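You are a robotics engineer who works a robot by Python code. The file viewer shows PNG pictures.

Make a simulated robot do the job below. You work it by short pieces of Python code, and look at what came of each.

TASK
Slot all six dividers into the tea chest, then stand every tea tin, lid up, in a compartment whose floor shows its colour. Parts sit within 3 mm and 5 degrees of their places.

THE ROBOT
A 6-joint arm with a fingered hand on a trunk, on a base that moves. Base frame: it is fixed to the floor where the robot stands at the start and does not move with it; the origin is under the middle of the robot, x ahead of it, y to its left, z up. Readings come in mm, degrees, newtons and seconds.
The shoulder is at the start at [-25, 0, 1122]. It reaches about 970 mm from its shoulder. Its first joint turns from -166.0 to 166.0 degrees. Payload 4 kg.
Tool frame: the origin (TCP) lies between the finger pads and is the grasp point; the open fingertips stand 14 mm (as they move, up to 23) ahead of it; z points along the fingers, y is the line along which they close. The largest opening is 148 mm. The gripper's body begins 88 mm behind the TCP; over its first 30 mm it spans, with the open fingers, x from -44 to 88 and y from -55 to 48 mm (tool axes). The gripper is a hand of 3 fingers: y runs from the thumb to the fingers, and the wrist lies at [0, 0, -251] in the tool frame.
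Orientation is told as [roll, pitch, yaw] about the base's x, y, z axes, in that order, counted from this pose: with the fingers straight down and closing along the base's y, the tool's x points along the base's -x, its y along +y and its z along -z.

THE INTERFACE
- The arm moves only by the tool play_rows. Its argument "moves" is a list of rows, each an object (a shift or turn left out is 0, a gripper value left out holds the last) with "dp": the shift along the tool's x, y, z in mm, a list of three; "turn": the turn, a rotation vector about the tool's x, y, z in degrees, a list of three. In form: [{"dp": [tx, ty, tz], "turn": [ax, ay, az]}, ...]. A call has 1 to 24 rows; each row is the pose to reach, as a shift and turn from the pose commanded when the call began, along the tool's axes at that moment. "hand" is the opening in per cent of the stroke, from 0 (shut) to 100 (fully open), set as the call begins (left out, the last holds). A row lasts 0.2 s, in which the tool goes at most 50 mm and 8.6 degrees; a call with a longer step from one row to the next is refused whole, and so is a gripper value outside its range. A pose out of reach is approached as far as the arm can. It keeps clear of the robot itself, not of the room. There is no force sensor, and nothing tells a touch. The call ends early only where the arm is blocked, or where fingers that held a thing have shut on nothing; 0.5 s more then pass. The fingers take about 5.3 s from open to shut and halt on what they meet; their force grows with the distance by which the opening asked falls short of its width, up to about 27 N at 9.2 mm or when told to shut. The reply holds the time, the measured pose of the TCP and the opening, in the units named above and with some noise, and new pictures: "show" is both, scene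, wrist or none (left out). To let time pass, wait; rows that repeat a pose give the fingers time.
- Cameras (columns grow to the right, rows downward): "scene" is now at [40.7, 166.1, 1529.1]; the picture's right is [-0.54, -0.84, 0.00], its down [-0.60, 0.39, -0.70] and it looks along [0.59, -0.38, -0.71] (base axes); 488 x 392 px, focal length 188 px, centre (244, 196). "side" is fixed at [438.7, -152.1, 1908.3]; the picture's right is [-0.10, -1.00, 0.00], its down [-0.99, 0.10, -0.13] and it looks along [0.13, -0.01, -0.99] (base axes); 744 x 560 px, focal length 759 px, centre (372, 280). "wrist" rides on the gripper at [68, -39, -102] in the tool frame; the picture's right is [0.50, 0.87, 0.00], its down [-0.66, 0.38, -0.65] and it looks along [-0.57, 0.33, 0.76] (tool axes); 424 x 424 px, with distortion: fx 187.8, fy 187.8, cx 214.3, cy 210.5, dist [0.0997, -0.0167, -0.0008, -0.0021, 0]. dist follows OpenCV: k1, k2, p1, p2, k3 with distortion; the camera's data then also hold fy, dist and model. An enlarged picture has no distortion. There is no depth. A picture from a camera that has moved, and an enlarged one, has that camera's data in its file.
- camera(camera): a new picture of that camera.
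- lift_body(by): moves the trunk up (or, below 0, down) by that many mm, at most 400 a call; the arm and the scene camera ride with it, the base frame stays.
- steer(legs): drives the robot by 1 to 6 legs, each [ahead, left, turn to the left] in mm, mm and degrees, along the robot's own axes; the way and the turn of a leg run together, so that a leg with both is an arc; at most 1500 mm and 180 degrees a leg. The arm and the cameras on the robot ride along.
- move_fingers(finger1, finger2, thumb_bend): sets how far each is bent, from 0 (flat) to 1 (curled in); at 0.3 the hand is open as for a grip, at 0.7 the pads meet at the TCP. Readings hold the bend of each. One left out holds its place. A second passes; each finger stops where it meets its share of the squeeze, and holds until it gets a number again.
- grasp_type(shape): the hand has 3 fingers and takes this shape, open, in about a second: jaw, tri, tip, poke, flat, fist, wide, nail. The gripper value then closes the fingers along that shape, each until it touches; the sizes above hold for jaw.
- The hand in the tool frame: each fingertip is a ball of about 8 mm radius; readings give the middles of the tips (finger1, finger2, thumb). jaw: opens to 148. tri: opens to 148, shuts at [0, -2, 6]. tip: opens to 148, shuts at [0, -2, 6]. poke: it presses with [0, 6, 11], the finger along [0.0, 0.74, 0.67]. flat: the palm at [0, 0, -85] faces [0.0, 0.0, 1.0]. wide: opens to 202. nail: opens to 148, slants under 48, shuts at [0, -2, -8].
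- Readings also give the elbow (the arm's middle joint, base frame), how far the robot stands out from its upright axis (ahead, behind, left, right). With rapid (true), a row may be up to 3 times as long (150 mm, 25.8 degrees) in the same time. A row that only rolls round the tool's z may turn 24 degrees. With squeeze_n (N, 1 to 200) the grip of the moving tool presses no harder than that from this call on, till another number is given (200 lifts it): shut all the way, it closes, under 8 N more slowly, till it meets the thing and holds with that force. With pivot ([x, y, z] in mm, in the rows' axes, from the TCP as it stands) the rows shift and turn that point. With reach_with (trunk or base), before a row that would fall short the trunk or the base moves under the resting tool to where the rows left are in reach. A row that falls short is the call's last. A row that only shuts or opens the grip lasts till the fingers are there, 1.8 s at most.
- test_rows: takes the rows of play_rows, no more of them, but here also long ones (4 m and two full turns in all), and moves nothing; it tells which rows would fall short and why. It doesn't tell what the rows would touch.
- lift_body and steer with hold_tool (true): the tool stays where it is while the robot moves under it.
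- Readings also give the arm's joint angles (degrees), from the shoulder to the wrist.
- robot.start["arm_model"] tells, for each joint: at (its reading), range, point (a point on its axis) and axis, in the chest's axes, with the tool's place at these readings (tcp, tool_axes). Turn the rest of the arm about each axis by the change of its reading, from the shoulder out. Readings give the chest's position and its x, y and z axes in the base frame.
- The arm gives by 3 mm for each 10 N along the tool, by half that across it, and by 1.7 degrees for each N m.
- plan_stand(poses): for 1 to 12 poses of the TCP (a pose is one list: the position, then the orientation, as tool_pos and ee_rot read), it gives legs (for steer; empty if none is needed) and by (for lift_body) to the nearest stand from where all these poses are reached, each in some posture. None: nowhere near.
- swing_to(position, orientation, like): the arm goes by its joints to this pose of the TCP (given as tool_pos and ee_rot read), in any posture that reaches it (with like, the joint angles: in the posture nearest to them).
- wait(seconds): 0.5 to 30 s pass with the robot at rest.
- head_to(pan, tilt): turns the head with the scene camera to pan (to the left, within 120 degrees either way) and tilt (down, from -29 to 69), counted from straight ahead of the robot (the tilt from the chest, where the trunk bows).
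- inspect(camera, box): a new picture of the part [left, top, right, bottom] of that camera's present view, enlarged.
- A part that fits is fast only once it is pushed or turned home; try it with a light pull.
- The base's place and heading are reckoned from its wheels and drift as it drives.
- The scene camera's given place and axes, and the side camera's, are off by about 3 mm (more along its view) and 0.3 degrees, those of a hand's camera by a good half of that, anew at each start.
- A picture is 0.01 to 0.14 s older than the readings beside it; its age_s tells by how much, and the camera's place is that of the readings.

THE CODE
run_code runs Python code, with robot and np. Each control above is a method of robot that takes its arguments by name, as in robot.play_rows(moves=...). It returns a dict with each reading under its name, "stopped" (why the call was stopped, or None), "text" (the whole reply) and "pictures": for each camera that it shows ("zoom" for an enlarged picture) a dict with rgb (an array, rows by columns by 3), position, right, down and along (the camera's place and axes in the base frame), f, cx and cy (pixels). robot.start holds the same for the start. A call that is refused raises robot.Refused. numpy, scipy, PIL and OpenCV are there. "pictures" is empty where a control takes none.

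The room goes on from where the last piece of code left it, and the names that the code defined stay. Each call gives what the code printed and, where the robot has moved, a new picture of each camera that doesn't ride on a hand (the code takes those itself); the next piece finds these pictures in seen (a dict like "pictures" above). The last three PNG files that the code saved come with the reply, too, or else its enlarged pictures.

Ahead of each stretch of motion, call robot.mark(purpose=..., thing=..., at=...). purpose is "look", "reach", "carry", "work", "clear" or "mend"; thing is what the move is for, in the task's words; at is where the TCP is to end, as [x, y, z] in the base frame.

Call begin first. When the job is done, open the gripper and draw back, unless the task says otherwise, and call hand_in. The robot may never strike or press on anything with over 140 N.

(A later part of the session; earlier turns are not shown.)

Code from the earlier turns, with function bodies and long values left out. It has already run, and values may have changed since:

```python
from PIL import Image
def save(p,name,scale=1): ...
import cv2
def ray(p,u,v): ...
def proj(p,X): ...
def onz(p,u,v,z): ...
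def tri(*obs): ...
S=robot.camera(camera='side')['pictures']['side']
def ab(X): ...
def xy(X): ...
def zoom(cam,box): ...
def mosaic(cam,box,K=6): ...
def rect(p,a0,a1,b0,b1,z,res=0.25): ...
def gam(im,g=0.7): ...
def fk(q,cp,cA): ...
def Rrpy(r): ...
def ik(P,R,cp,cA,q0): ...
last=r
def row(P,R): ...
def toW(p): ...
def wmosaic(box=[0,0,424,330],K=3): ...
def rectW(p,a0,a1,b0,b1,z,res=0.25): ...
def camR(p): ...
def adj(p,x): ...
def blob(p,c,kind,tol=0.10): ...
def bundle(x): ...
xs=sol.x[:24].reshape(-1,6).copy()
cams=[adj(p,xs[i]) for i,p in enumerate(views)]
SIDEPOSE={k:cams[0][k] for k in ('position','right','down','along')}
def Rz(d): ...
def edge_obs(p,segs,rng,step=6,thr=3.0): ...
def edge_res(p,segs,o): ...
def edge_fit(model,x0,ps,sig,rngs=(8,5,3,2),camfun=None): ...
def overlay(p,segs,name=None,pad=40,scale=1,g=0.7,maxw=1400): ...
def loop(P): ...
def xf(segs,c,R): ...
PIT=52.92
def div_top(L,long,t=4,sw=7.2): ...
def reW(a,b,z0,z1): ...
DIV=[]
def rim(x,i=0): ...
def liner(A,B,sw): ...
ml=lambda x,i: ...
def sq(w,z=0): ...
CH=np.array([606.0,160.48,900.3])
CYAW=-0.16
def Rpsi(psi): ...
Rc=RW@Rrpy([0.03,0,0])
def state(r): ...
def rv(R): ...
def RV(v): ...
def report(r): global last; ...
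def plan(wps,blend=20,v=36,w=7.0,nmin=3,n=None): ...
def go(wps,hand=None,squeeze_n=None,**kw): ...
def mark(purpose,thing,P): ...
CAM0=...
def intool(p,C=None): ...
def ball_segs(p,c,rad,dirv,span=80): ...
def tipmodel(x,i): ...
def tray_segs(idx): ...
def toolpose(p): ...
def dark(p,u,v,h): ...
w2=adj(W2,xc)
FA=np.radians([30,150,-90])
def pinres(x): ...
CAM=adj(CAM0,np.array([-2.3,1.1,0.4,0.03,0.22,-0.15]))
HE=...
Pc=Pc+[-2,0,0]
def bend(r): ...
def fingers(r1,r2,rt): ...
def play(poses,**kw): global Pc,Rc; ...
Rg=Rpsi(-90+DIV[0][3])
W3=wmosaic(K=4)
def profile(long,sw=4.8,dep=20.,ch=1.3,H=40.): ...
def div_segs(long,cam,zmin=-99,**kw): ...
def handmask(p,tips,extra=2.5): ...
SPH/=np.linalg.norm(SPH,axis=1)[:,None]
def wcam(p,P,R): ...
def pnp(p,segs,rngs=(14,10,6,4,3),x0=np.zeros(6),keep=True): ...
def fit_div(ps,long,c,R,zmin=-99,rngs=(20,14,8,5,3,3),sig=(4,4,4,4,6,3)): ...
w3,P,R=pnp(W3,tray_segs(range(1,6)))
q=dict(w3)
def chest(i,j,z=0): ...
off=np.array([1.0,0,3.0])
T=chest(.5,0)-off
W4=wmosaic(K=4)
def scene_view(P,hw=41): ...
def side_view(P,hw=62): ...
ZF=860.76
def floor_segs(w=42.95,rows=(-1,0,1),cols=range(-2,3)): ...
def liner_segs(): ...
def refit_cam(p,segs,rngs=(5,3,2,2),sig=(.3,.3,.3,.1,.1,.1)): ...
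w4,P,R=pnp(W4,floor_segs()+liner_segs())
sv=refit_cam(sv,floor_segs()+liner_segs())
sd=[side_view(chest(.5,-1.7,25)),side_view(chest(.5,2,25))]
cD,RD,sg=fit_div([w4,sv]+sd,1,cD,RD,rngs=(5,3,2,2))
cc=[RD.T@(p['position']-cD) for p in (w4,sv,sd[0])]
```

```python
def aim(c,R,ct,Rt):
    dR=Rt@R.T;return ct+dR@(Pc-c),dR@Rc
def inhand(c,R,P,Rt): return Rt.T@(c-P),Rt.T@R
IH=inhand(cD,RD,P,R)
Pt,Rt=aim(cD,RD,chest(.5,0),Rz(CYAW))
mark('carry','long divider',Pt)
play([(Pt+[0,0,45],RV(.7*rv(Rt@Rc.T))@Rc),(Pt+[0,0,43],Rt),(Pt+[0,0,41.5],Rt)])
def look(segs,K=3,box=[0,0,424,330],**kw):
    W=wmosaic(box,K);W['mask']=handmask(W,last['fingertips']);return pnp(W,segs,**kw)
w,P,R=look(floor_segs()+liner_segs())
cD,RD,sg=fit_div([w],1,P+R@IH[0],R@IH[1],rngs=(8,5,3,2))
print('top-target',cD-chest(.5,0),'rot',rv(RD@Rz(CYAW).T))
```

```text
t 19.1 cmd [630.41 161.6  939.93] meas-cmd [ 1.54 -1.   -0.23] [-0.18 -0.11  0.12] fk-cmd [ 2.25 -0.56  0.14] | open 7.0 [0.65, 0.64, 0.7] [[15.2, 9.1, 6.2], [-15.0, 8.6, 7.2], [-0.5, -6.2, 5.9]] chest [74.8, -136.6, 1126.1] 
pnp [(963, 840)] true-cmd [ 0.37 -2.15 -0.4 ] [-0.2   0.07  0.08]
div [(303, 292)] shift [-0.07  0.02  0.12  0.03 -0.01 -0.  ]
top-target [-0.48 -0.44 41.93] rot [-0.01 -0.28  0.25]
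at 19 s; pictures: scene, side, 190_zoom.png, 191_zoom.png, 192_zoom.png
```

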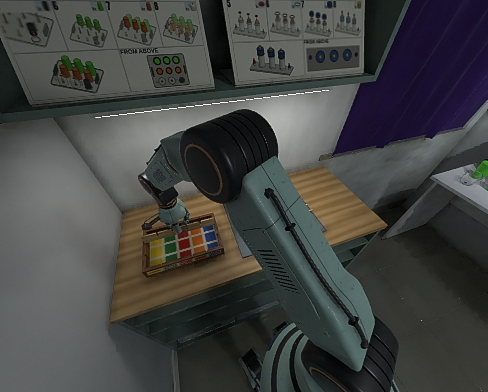

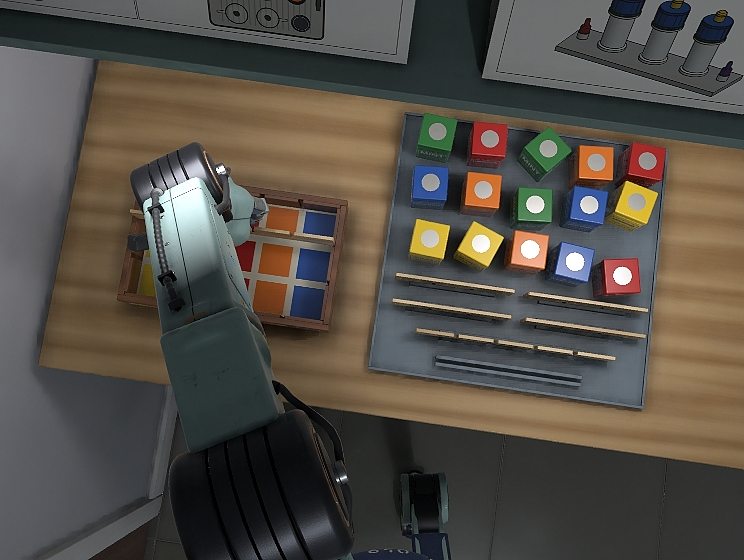

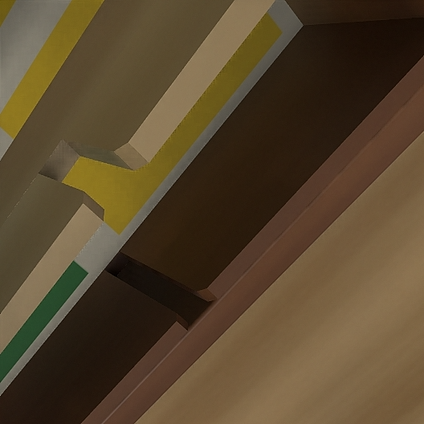

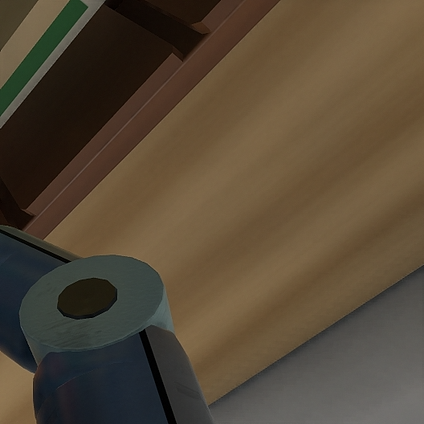

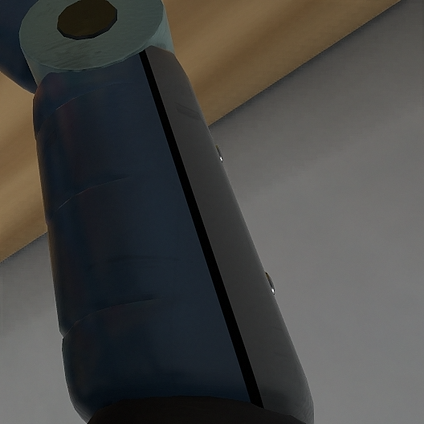

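```python
Pt2,Rt2=aim(cD,RD,chest(.5,0),Rz(CYAW))
Pt=Pt+.7*(Pt2-Pt);Rt=RV(.6*rv(Rt2@Rt.T))@Rt
mark('work','long divider',Pt)
play([(Pt+[0,0,h_],Rt) for h_ in (40,37.5,34,28,20,12,6,2,-.8)])
w,P,R=look(floor_segs()+liner_segs())
cD,RD,sg=fit_div([w],1,chest(.5,0),Rz(CYAW),rngs=(14,8,5,3,2))
print('top-target',cD-chest(.5,0),'rot',rv(RD@Rz(CYAW).T))
sv=scene_view(chest(0,0),50);save(sv,'a.png',2)
```

```text
t 21.2 cmd [630.75 161.92 897.33] meas-cmd [3.16 0.39 1.67] [ 0.01 -0.08 -0.13] fk-cmd [1.64 0.03 2.16] | open 6.2 [0.65, 0.65, 0.7] [[13.9, 9.3, 6.0], [-14.0, 9.7, 6.0], [-0.5, -6.2, 5.9]] chest [74.4, -136.6, 1126.1] 
pnp [(827, 740)] true-cmd [ 0.46 -1.42  2.68] [-0.07  0.07 -0.05]
div [(133, 97)] shift [-0.61 -1.84 -0.56  3.75  3.13  1.24]
top-target [-0.61 -1.84 -0.56] rot [3.75 3.13 1.24]
at 21 s; pictures: scene, side, a.png
```

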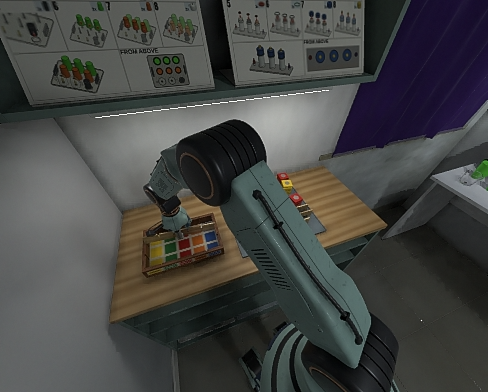

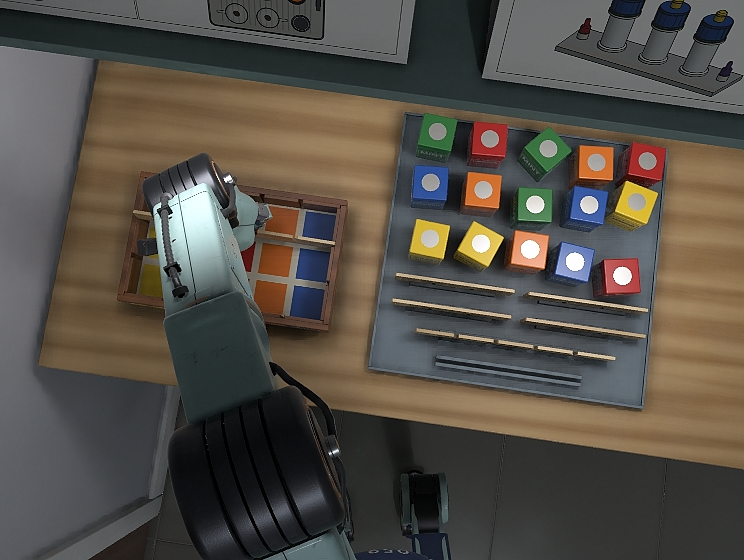

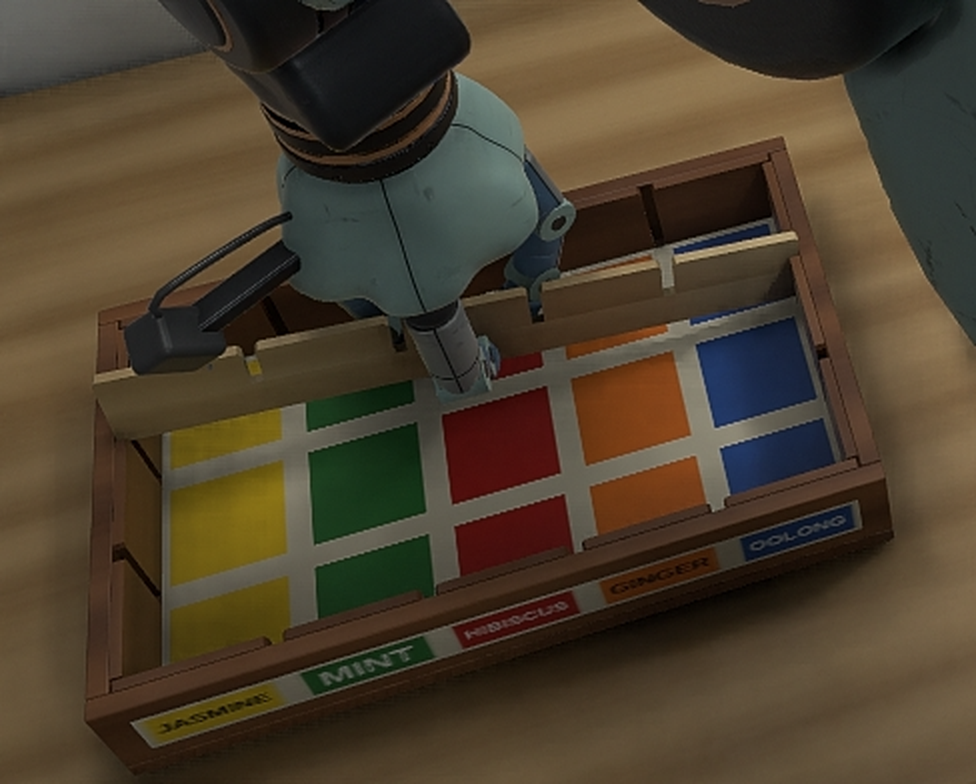

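```python
sv=refit_cam(sv,floor_segs()+liner_segs())
sd=[side_view(chest(.5,-1.7,15)),side_view(chest(.5,2,25))]
print(tri((sv,797/2,237/2),(sd[0],*proj(sd[0],chest(.5,-2.5,15)))))
def ona(p,u,v,a): o,d_=ray(p,u,v);return o+d_*(a-o[0])/d_[0]
eL,eR=ona(sv,96/2,378/2,632.8),ona(sv,795/2,235/2,632.1);print(eL,eR)
cD,RD,sg=fit_div([sv],1,(eL+eR)/2,RV([np.degrees(np.arctan2(eL[2]-eR[2],265)),0,0]),rngs=(5,3,2),sig=(.3,2,2,1,.5,.2))
cD,RD,sg=fit_div([w,sv]+sd,1,cD,RD,rngs=(14,8,5,3,2))
print('top-target',cD-chest(.5,0),'rot',rv(RD@Rz(CYAW).T))
for e in (1,-1): print('bottom corner',e,Rz(-CYAW)@(cD+RD@[0,e*133.75,-40]-chest(.5,0)))
overlay(w,sg[0],'a.png');save(dict(rgb=gam(sd[1]['rgb'][150:450,100:500])),'b.png',2.5);save(dict(rgb=gam(sd[0]['rgb'][150:450,340:740])),'c.png',2.5)
```

```text
cam [-1.26 -0.06 -0.39  0.01 -0.07 -0.03] [(692, 540)]
(array([633.04,  26.79, 906.74]), [2.0, 2.0])
[632.8  288.95 935.87] [632.1   25.57 908.82]
div [(219, 170)] shift [-0.02  0.67  0.68  0.03 -0.19 -0.04]
div [(294, 255), (221, 169), (188, 178), (64, 53)] shift [ 0.24  0.2  -0.3  -0.19  0.02 -0.05]
top-target [ 0.2  -2.27 22.42] rot [ 5.66 -0.18  0.08]
bottom corner 1 [  0.12 134.77  -4.19]
bottom corner -1 [   0.52 -131.42  -30.58]
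at 21 s; pictures: a.png, b.png, c.png
```

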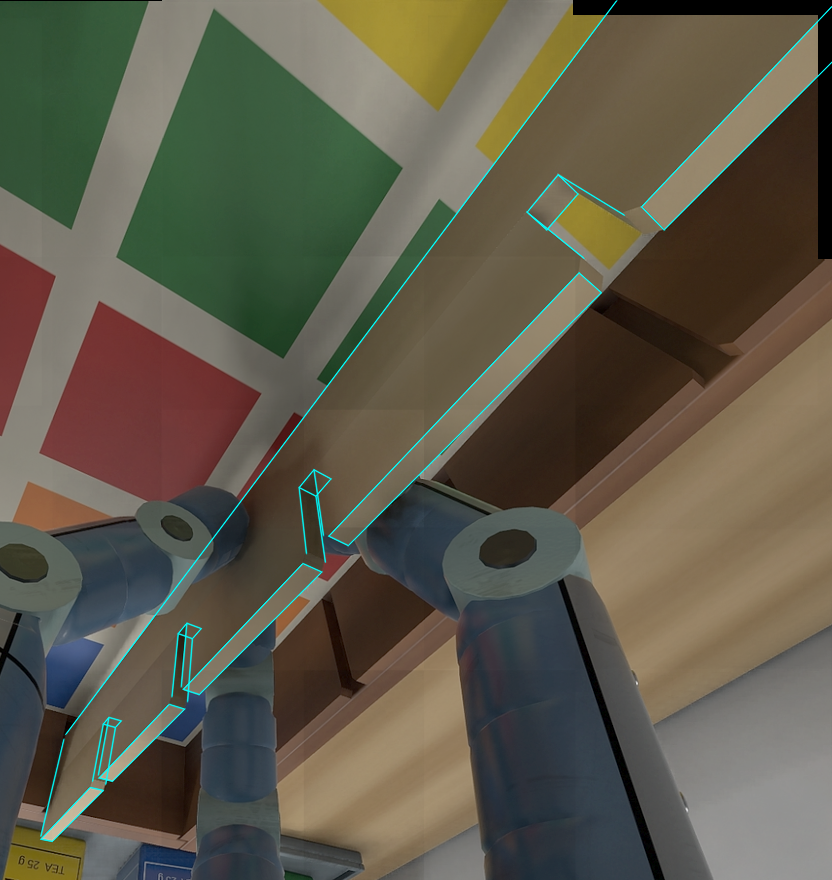

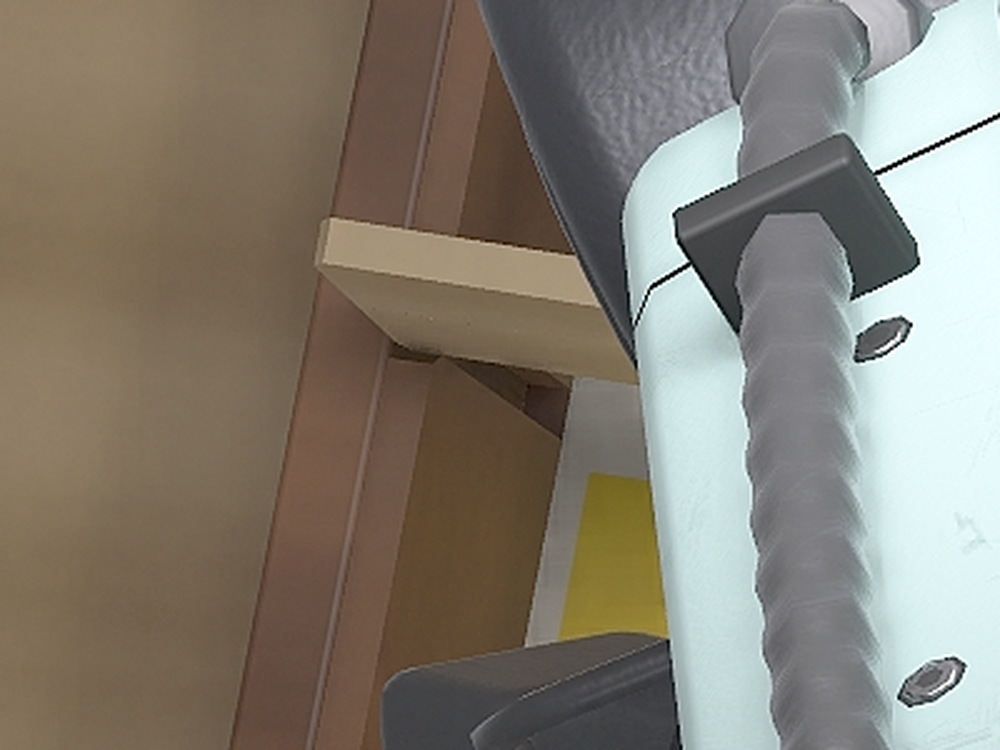

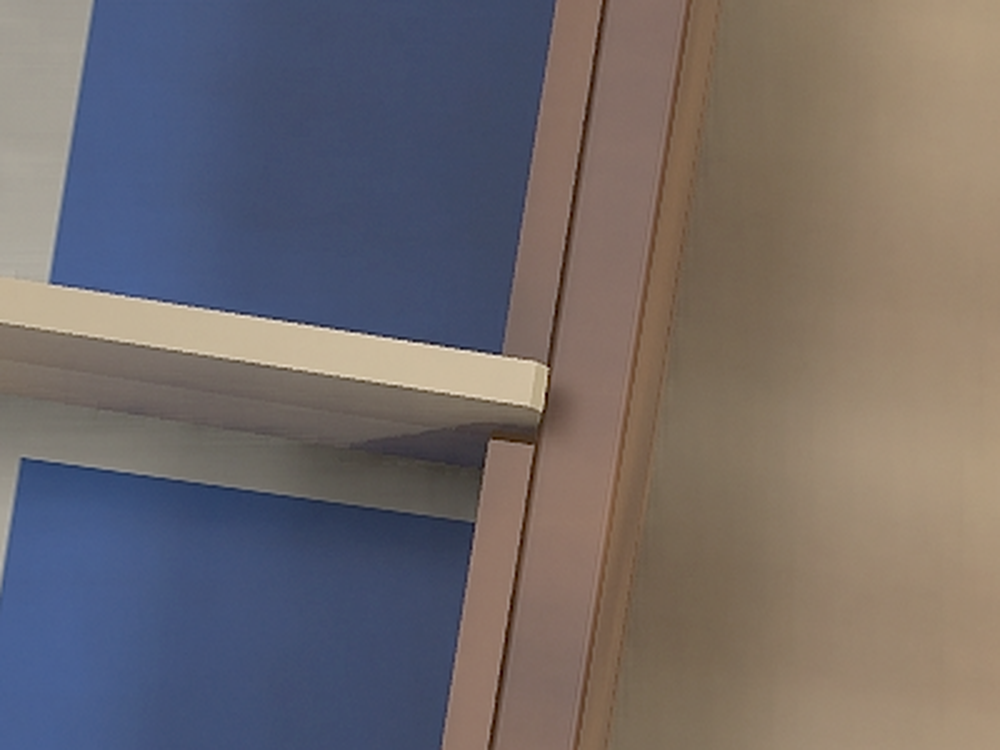

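```python
def tiny(): Image.new('RGB',(8,8)).save('z.png')
def chest_check(ps):
    sg0=xf(floor_segs()+liner_segs(),-CH,np.eye(3))
    x,n=edge_fit(lambda x,i:xf(sg0,CH+[x[0],x[1],0],Rz(x[2])),np.zeros(3),ps,[2,2,1],rngs=(6,4,3,2));print('chest moved',x,n);return x
chest_check(sd[:1])
IH=inhand(cD,RD,P,R)
dR=Rz(CYAW)@RD.T
Pt=chest(.5,0)+dR@(P-cD)-np.array([.45,-1.6,-.5]);Rt=dR@Rc;print(Pt,Pc)
mark('mend','long divider',Pt+[0,0,35])
go([(Pt+[0,0,35],Rt)],n=6)
w,P,R=look(floor_segs()+liner_segs())
sv=refit_cam(scene_view(chest(0,0),50),floor_segs()+liner_segs());save(sv,'a.png',2)
cD,RD,sg=fit_div([sv],1,P+R@IH[0],R@IH[1],rngs=(10,7,5,3,2),sig=(.3,2,2,3,.5,.2))
cD,RD,sg=fit_div([w,sv],1,cD,RD,rngs=(14,8,5,3,2))
def div_rep(c,R,tg,Rt,long):
    print('top-target',c-tg,'rot',rv(R@Rt.T))
    for e in (1,-1): print(' bottom corner',e,Rt.T@(c+R@[0,e*(133.75 if long else 80.8),-40]-tg)-[0,e*(133.75 if long else 80.8),0])
div_rep(cD,RD,chest(.5,0),Rz(CYAW),1)
```

```text
chest moved [0.04 0.09 0.04] [(656, 535)]
[630.49 162.12 877.98] [630.75 161.92 897.33]
t 22.9 cmd [630.49 162.12 912.98] meas-cmd [2.22 1.75 0.02] [ 0.07 -0.    0.14] fk-cmd [ 2.1   1.43 -0.61] | open 6.2 [0.65, 0.64, 0.7] [[11.1, 13.5, 5.7], [-13.7, 11.3, 5.9], [0.3, -4.8, 6.0]] chest [74.7, -136.6, 1126.1] 
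pnp [(861, 762)] true-cmd [ 0.51 -0.45 -0.24] [0.05 0.1  0.04]
cam [-1.28 -0.07 -0.16  0.01 -0.07 -0.03] [(690, 573)]
div [(210, 172)] shift [ 3.   -1.93 -6.49  4.96 -0.64 -1.21]
div [(284, 252), (208, 168)] shift [-0.86  0.21  0.88 -0.32 -0.25 -0.18]
top-target [ 2.22 -0.62 29.65] rot [ 4.75 -0.87 -1.28]
 bottom corner 1 [5.76 2.2  0.89]
 bottom corner -1 [ -0.05   3.18 -21.31]
at 23 s; pictures: scene, side, a.png
```

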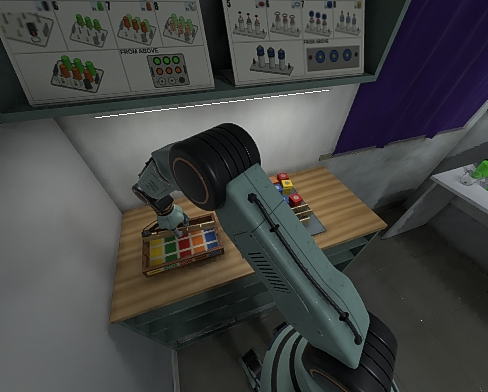

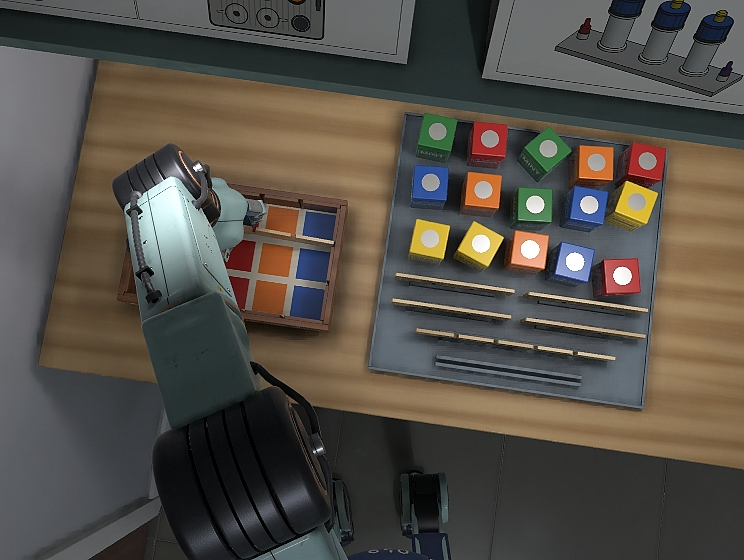

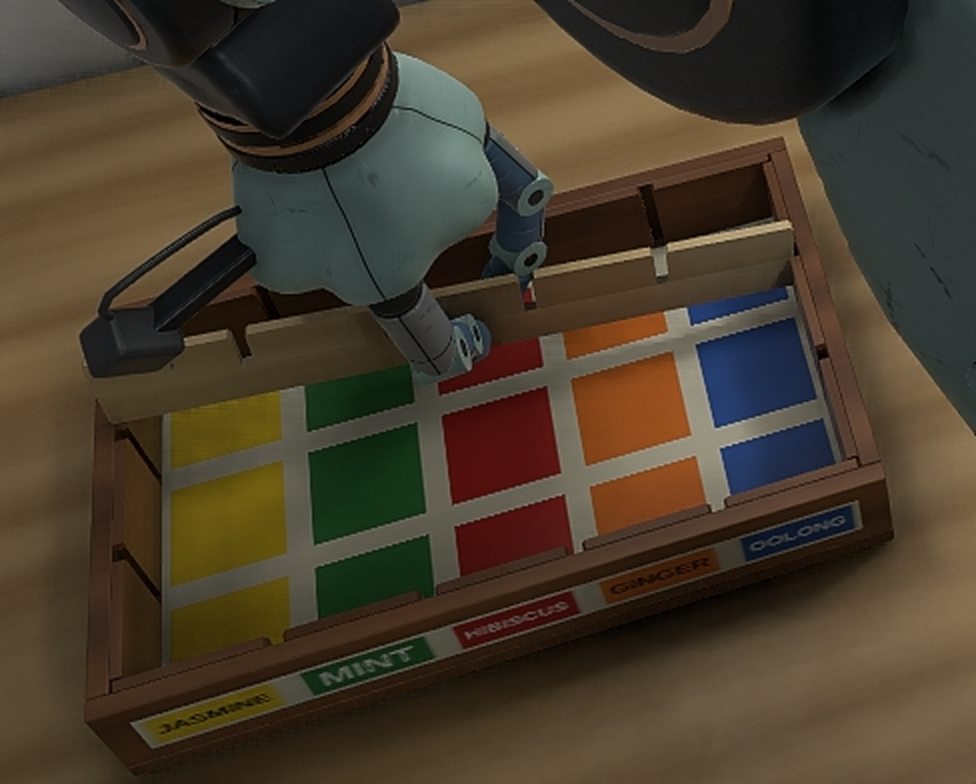

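```python
W5=wmosaic([70,110,350,290],5);save(dict(rgb=gam(W5['rgb'])),'a.png')
t=robot.test_rows(moves=[{'dp':[0,0,0]}]);print(t['text']);print({k:v for k,v in t.items() if k!='text'})
sd=[side_view(chest(.5,-1.7,15))];chest_check(sd)
sv2=scene_view(chest(.5,2,0),20);save(dict(rgb=gam(sv2['rgb'])),'b.png',2)
```

```text
every row is in reach
fingertips at the last pose, as now bent (base frame): [[669.0, 17.0, 906.0], [662.0, -8.0, 909.0], [649.0, 9.0, 906.0]]
{'stopped': None, 'every row is in reach': '', 'fingertips at the last pose, as now bent (base frame)': [[669.0, 17.0, 906.0], [662.0, -8.0, 909.0], [649.0, 9.0, 906.0]], 'pictures': {}}
chest moved [0.04 0.08 0.04] [(699, 594)]
at 23 s; pictures: scene, side, a.png, b.png
```

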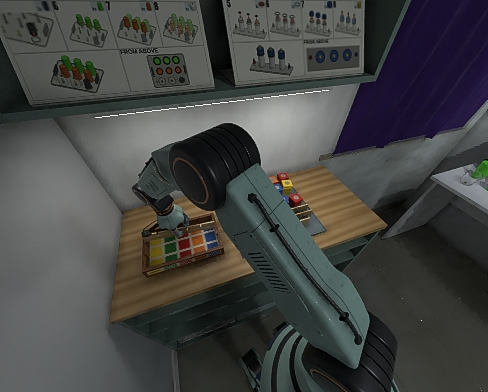

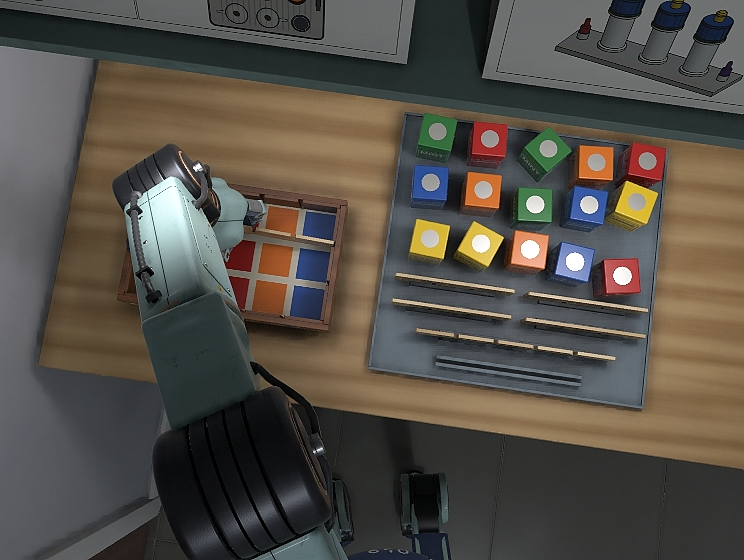

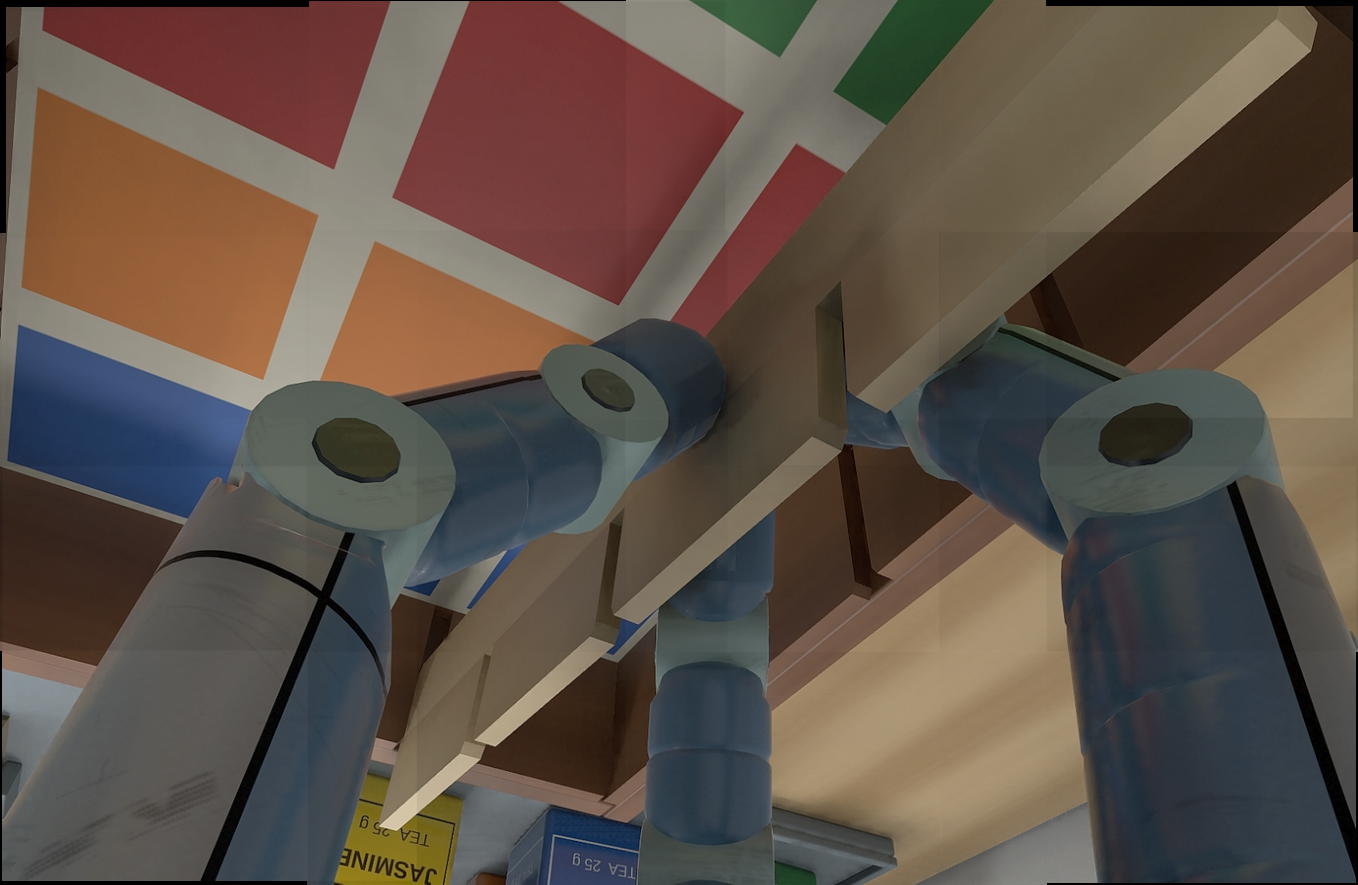

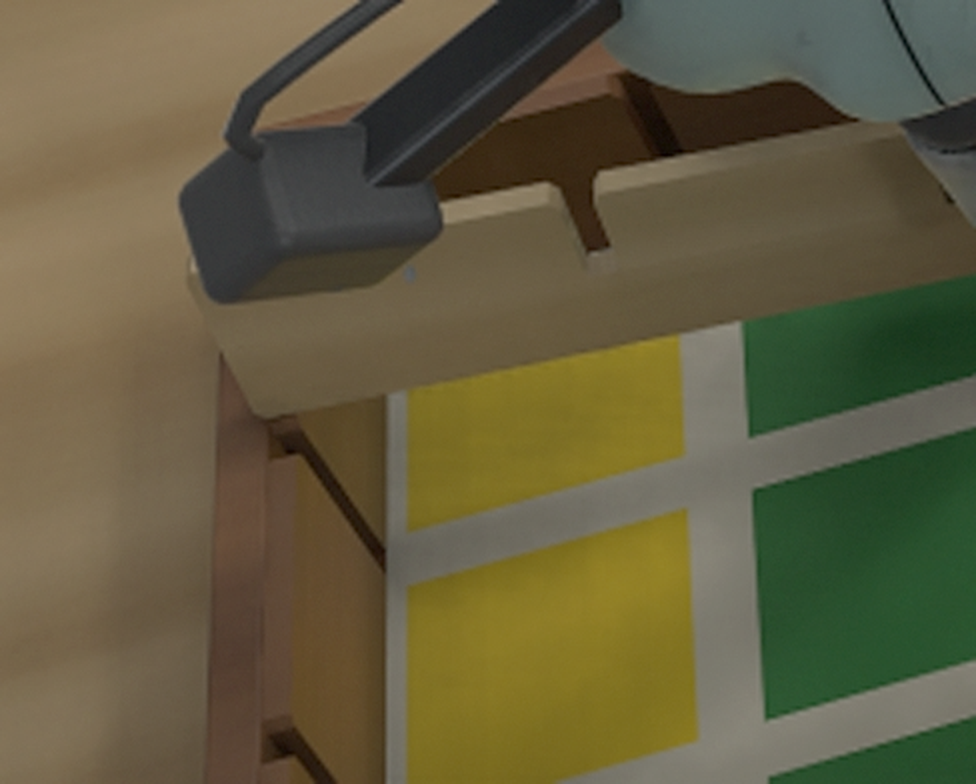

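```python
IH=inhand(cD,RD,P,R)
dR=RV([-4.75,0,0])
Pt=chest(.5,0)+dR@(P-cD)-np.array([.45,-.5,-.4]);Pt[0]=Pc[0]+4.5;Rt=dR@Rc;print(Pt,Pc)
mark('mend','long divider',Pt+[0,0,46])
go([(Pt+[0,0,46],Rt)],n=7,hand=0,squeeze_n=25)
CS=floor_segs()+liner_segs()
def see_div(long,c0,R0_,tg,Rtg,scene=True,save_=True):
    global w,P,R,cD,RD,IH,sv
    w,P,R=look(CS)
    c,Rr=(P+R@IH[0],R@IH[1]) if c0 is None else (c0,R0_)
    ps=[w]
    if scene:
        sv=refit_cam(scene_view(chest(0,0),50),CS,sig=(1,1,1,.1,.1,.1));ps.append(sv)
    best=None
    for dy in (0,-3,3,-6):
        c1=c+Rr@[dy,0,0];sg=[div_segs(long,Rr.T@(p['position']-c1)) for p in ps]
        x,n=edge_fit(lambda x,i:xf(sg[i],c1+x[:3],RV(x[3:])@Rr),np.zeros(6),ps,(4,4,4,4,4,3),rngs=(16,11,8,5,3,2))
        sc=n[0][1]
        if best is None or sc>best[0]: best=(sc,c1+x[:3],RV(x[3:])@Rr,n,sg)
        if n[0][1]>.85*n[0][0] and n[0][1]>(200 if long else 110): break
    _,cD,RD,n,sg=best;IH=inhand(cD,RD,P,R);print('div',n,'in hand',IH[0]);div_rep(cD,RD,tg,Rtg,long)
    ims=[overlay(p,xf(s,cD,RD),None,scale=2,maxw=620) for p,s in zip(ps,sg)]
    H_=max(i.shape[0] for i in ims);Image.fromarray(np.hstack([np.pad(i,((0,H_-i.shape[0]),(0,0),(0,0))) for i in ims])).save('a.png')
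IH=(IH[0]+[0,-7,0],IH[1])
see_div(1,None,None,chest(.5,0),Rz(CYAW))
```

```text
[634.99 161.36 883.4 ] [630.49 162.12 912.98]
t 24.7 cmd [634.99 161.36 929.4 ] meas-cmd [ 1.79 -1.13  0.1 ] [0.02 0.06 0.02] fk-cmd [ 2.41  0.02 -0.49] | open 5.7 [0.71, 0.71, 0.7] [[3.5, 7.1, 3.5], [-6.9, 8.2, 2.8], [-0.4, -5.8, 4.7]] chest [74.8, -136.6, 1126.1] 
pnp [(838, 750)] true-cmd [ 0.49 -2.05 -0.91] [-0.12  0.16 -0.09]
cam [-1.73 -0.23 -0.77  0.02 -0.12 -0.03] [(735, 609)]
div [(91, 59), (128, 52)] in hand [ -6.43  -8.11 -17.99]
top-target [-5.97 -4.19 46.64] rot [4.3  1.27 1.38]
 bottom corner 1 [-10.01  -1.63  16.82]
 bottom corner -1 [-3.78 -0.8  -3.3 ]
at 25 s; pictures: scene, side, a.png
```

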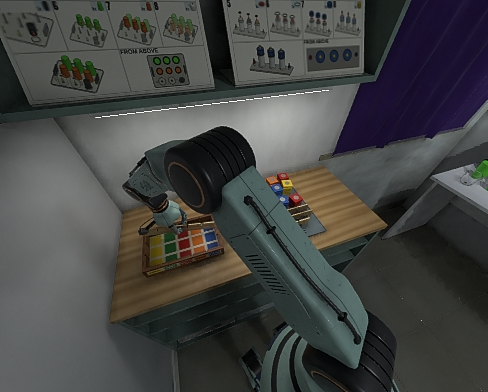

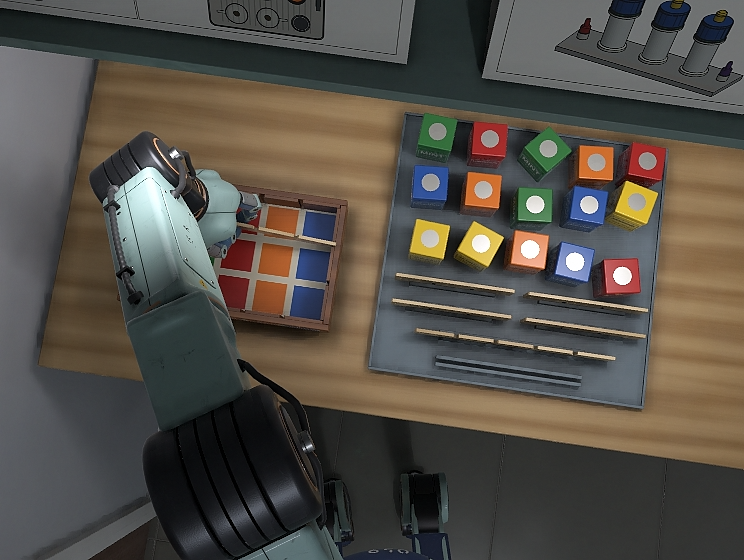

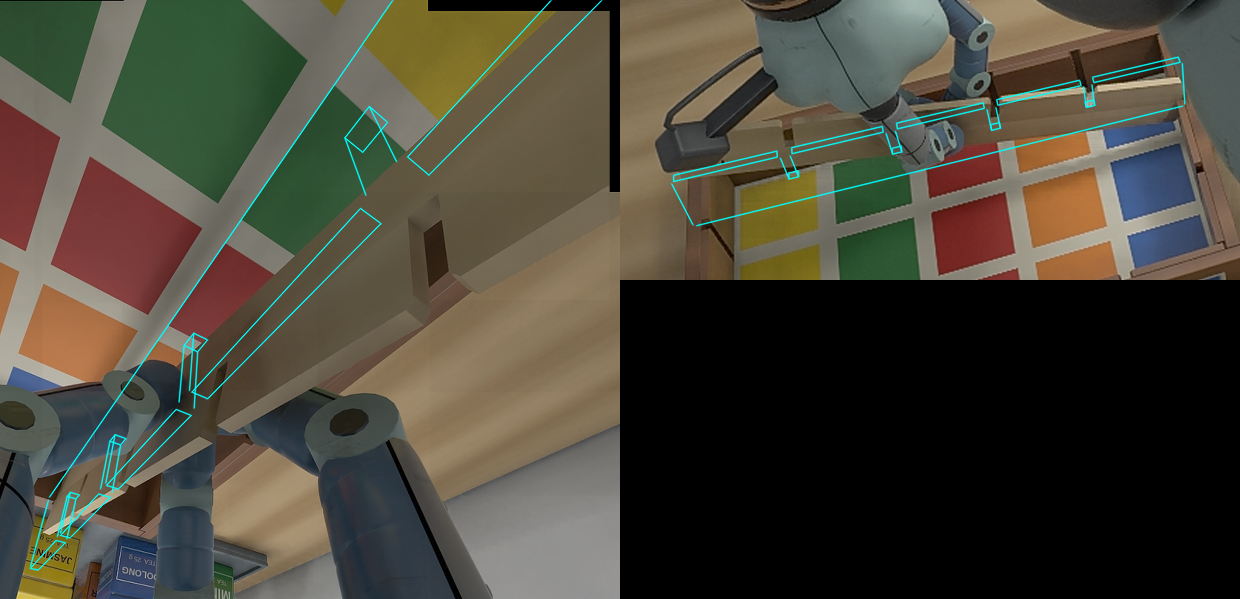

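```python
def fit_div_global(ps,long,c,Rr,tilts=(0,),yaws=(0,),dys=(0,)):
    best=None
    for tl in tilts:
      for yw in yaws:
        for dy in dys:
            R1=Rr@RV([tl,0,yw]);c1=c+Rr@[dy,0,-15]+R1@[0,0,15];sg=[div_segs(long,R1.T@(p['position']-c1)) for p in ps]
            x,n=edge_fit(lambda x,i:xf(sg[i],c1+x[:3],RV(x[3:])@R1),np.zeros(6),ps,(4,4,4,4,4,3),rngs=(16,11,8,5,3,2))
            sc=sum(k[1] for k in n)
            if best is None or sc>best[0]: best=(sc,c1+x[:3],RV(x[3:])@R1,n,sg)
    return best[1:]
sd=[side_view(chest(.5,-1.7,15))];chest_check(sd)
cD,RD,n,sg=fit_div_global([w,sv]+sd,1,chest(.5,0)+[5,-1,44],Rz(CYAW),tilts=(8,10,12),yaws=(-2.2,))
print(n);div_rep(cD,RD,chest(.5,0),Rz(CYAW),1);IH=inhand(cD,RD,P,R);print(IH[0])
overlay(w,xf(sg[0],cD,RD),'a.png');overlay(sv,xf(sg[1],cD,RD),'b.png',scale=2);overlay(sd[0],xf(sg[2],cD,RD),'c.png')
```

```text
chest moved [0.02 0.08 0.04] [(719, 596)]
[(164, 145), (188, 146), (177, 163)]
top-target [ 1.79 -2.37 46.28] rot [12.46 -3.93 -1.89]
 bottom corner 1 [ 8.02  3.   36.31]
 bottom corner -1 [  1.24   9.45 -21.69]
[ -4.62  -0.35 -17.58]
at 25 s; pictures: a.png, b.png, c.png
```

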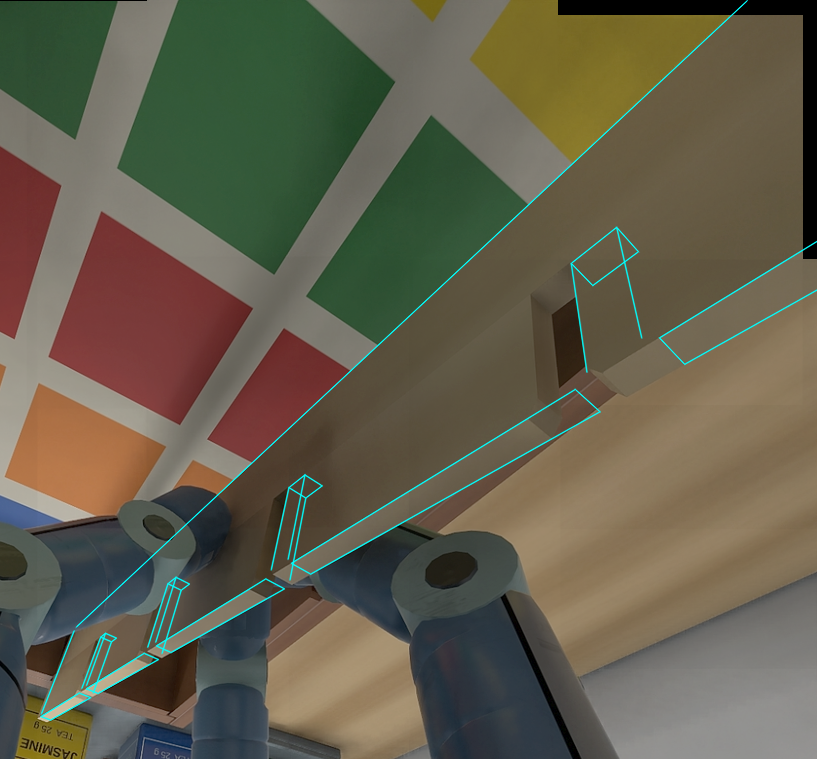

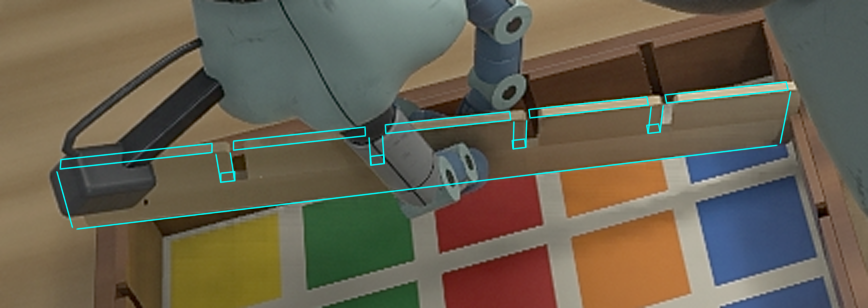

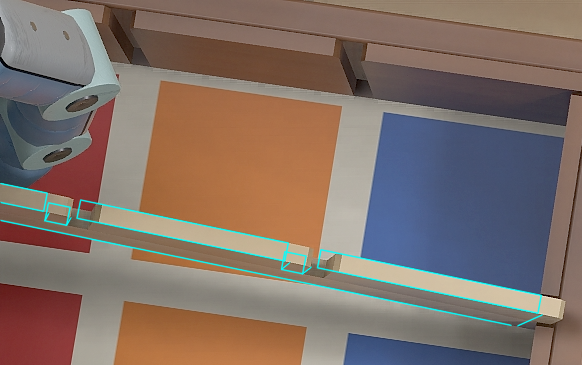

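```python
def fit_div_len(ps,long,c,Rr,ds=(-5,-2.5,0,2.5,5)):
    best=None
    for dl in ds:
        c1=c+Rr@[0,dl,0];sg=[div_segs(long,Rr.T@(p['position']-c1)) for p in ps]
        x,n=edge_fit(lambda x,i:xf(sg[i],c1+x[:3],RV(x[3:])@Rr),np.zeros(6),ps,(4,4,4,4,4,3),rngs=(6,4,3,2))
        sc=sum(k[1] for k in n)
        if best is None or sc>best[0]: best=(sc,c1+x[:3],RV(x[3:])@Rr,n,sg)
    return best[1:]
cD,RD,n,sg=fit_div_len([w,sv]+sd,1,cD,RD)
print(n);div_rep(cD,RD,chest(.5,0),Rz(CYAW),1);IH=inhand(cD,RD,P,R);print(IH[0])
print('tips in divider frame',(np.array(last['fingertips'])-IH[0])@IH[1])
print(rv(R@Rpsi(-90).T),last['joint angles'])
W5=wmosaic([110,130,310,270],6);save(dict(rgb=gam(W5['rgb'])),'a.png')
```

```text
[(232, 199), (215, 170), (216, 197)]
top-target [ 1.57 -7.08 45.33] rot [12.49 -3.97 -1.86]
 bottom corner 1 [ 7.75 -1.7  35.45]
 bottom corner -1 [  1.16   4.78 -22.7 ]
[ -9.07  -0.68 -15.79]
tips in divider frame [[  6.95   4.36 -22.87]
 [  8.66  -4.86 -18.18]
 [ -5.7   -0.37 -22.1 ]]
[-10.74  -2.92   0.58] [-19.6, 37.2, 0.0, 84.3, -16.0, 55.4, 42.1]
at 25 s; pictures: a.png
```

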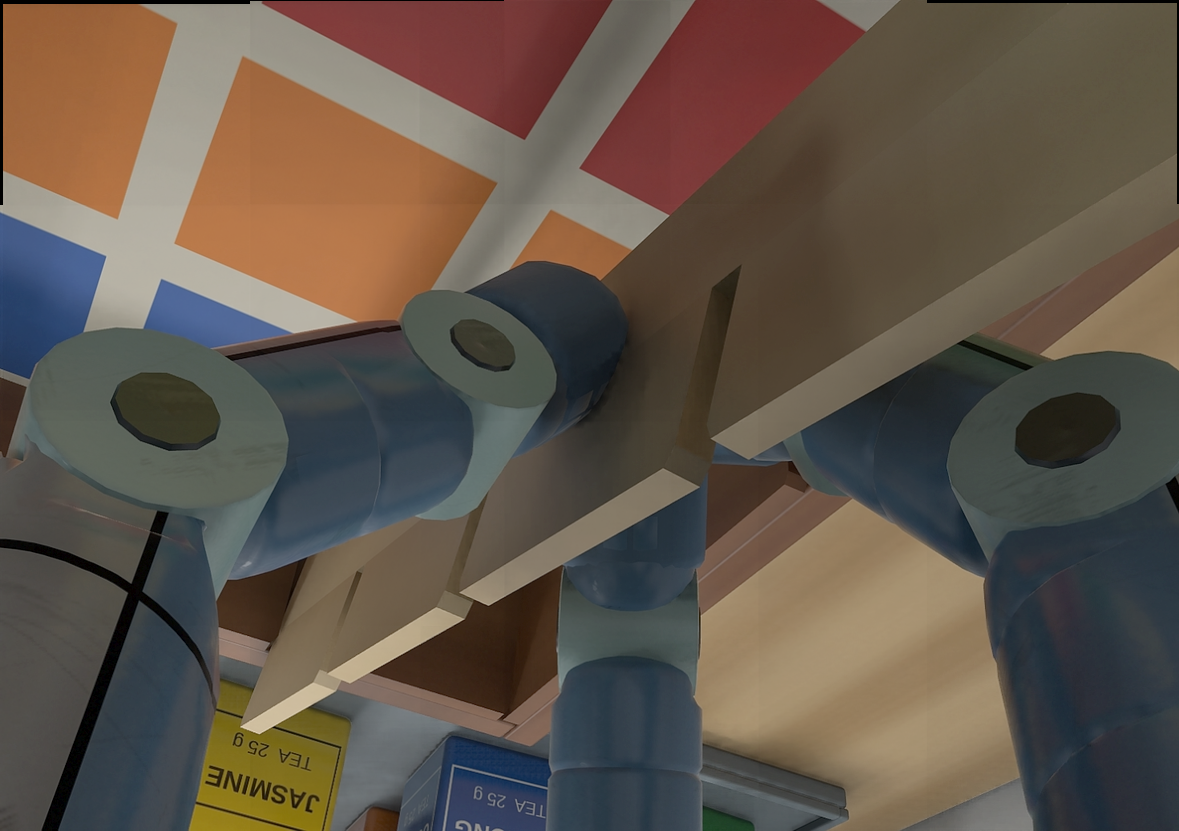

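```python
def play(poses,**kw):
    global Pc,Rc
    for P_,R_ in poses:
        assert 400<P_[0]<850 and -430<P_[1]<310 and 880<P_[2]<1100 and R_[2,2]<-.9,(P_,R_)
        assert P_[0]<600 or P_[2]<1030
    r=robot.play_rows(moves=[row(P_,R_) for P_,R_ in poses],**kw)
    Pc,Rc=np.array(poses[-1][0],float),poses[-1][1].copy();report(r)
    if r['stopped']:
        print(r['text']);raise RuntimeError('stopped')
    return r
Pt,Rt=aim(cD,RD,chest(.5,0),Rz(CYAW));print(Pt,Pc)
dv=rv(Rt@Rc.T);E=Pt+[0,0,47];B1=Pc+[0,8.5,1.5];B2=E+[0,6,1]
ps=[(Pc+[0,2,.4],Rc),(Pc+[0,5.5,1],Rc),(B1,Rc)]+[(B1+(B2-B1)*k,RV(dv*k)@Rc) for k in (.12,.35,.62,.85,1)]+[(E+[0,2.5,.5],Rt),(E,Rt)]
mark('mend','long divider',E)
play(ps)
see_div(1,None,None,chest(.5,0),Rz(CYAW))
```

```text
[632.04 164.74 882.69] [634.99 161.36 929.4 ]
t 27.2 cmd [632.04 164.74 929.69] meas-cmd [ 2.49  1.84 -0.69] [0.07 0.08 0.01] fk-cmd [ 1.15  0.92 -0.79] | open 5.4 [0.71, 0.71, 0.7] [[4.1, 6.8, 5.3], [-5.8, 7.8, 1.9], [0.9, -6.7, 5.2]] chest [74.7, -136.6, 1126.1] 
pnp [(812, 737)] true-cmd [-0.56 -1.02 -0.54] [-0.06  0.17 -0.11]
cam [-1.22 -0.2  -0.79  0.02 -0.1  -0.02] [(552, 446)]
div [(174, 104), (100, 40)] in hand [ -8.71  -0.72 -19.13]
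top-target [-1.11  2.77 49.88] rot [-1.19  3.15  2.14]
 bottom corner 1 [-8.37  1.77  7.28]
 bottom corner -1 [ 1.78  2.01 12.61]
at 27 s; pictures: scene, side, a.png
```

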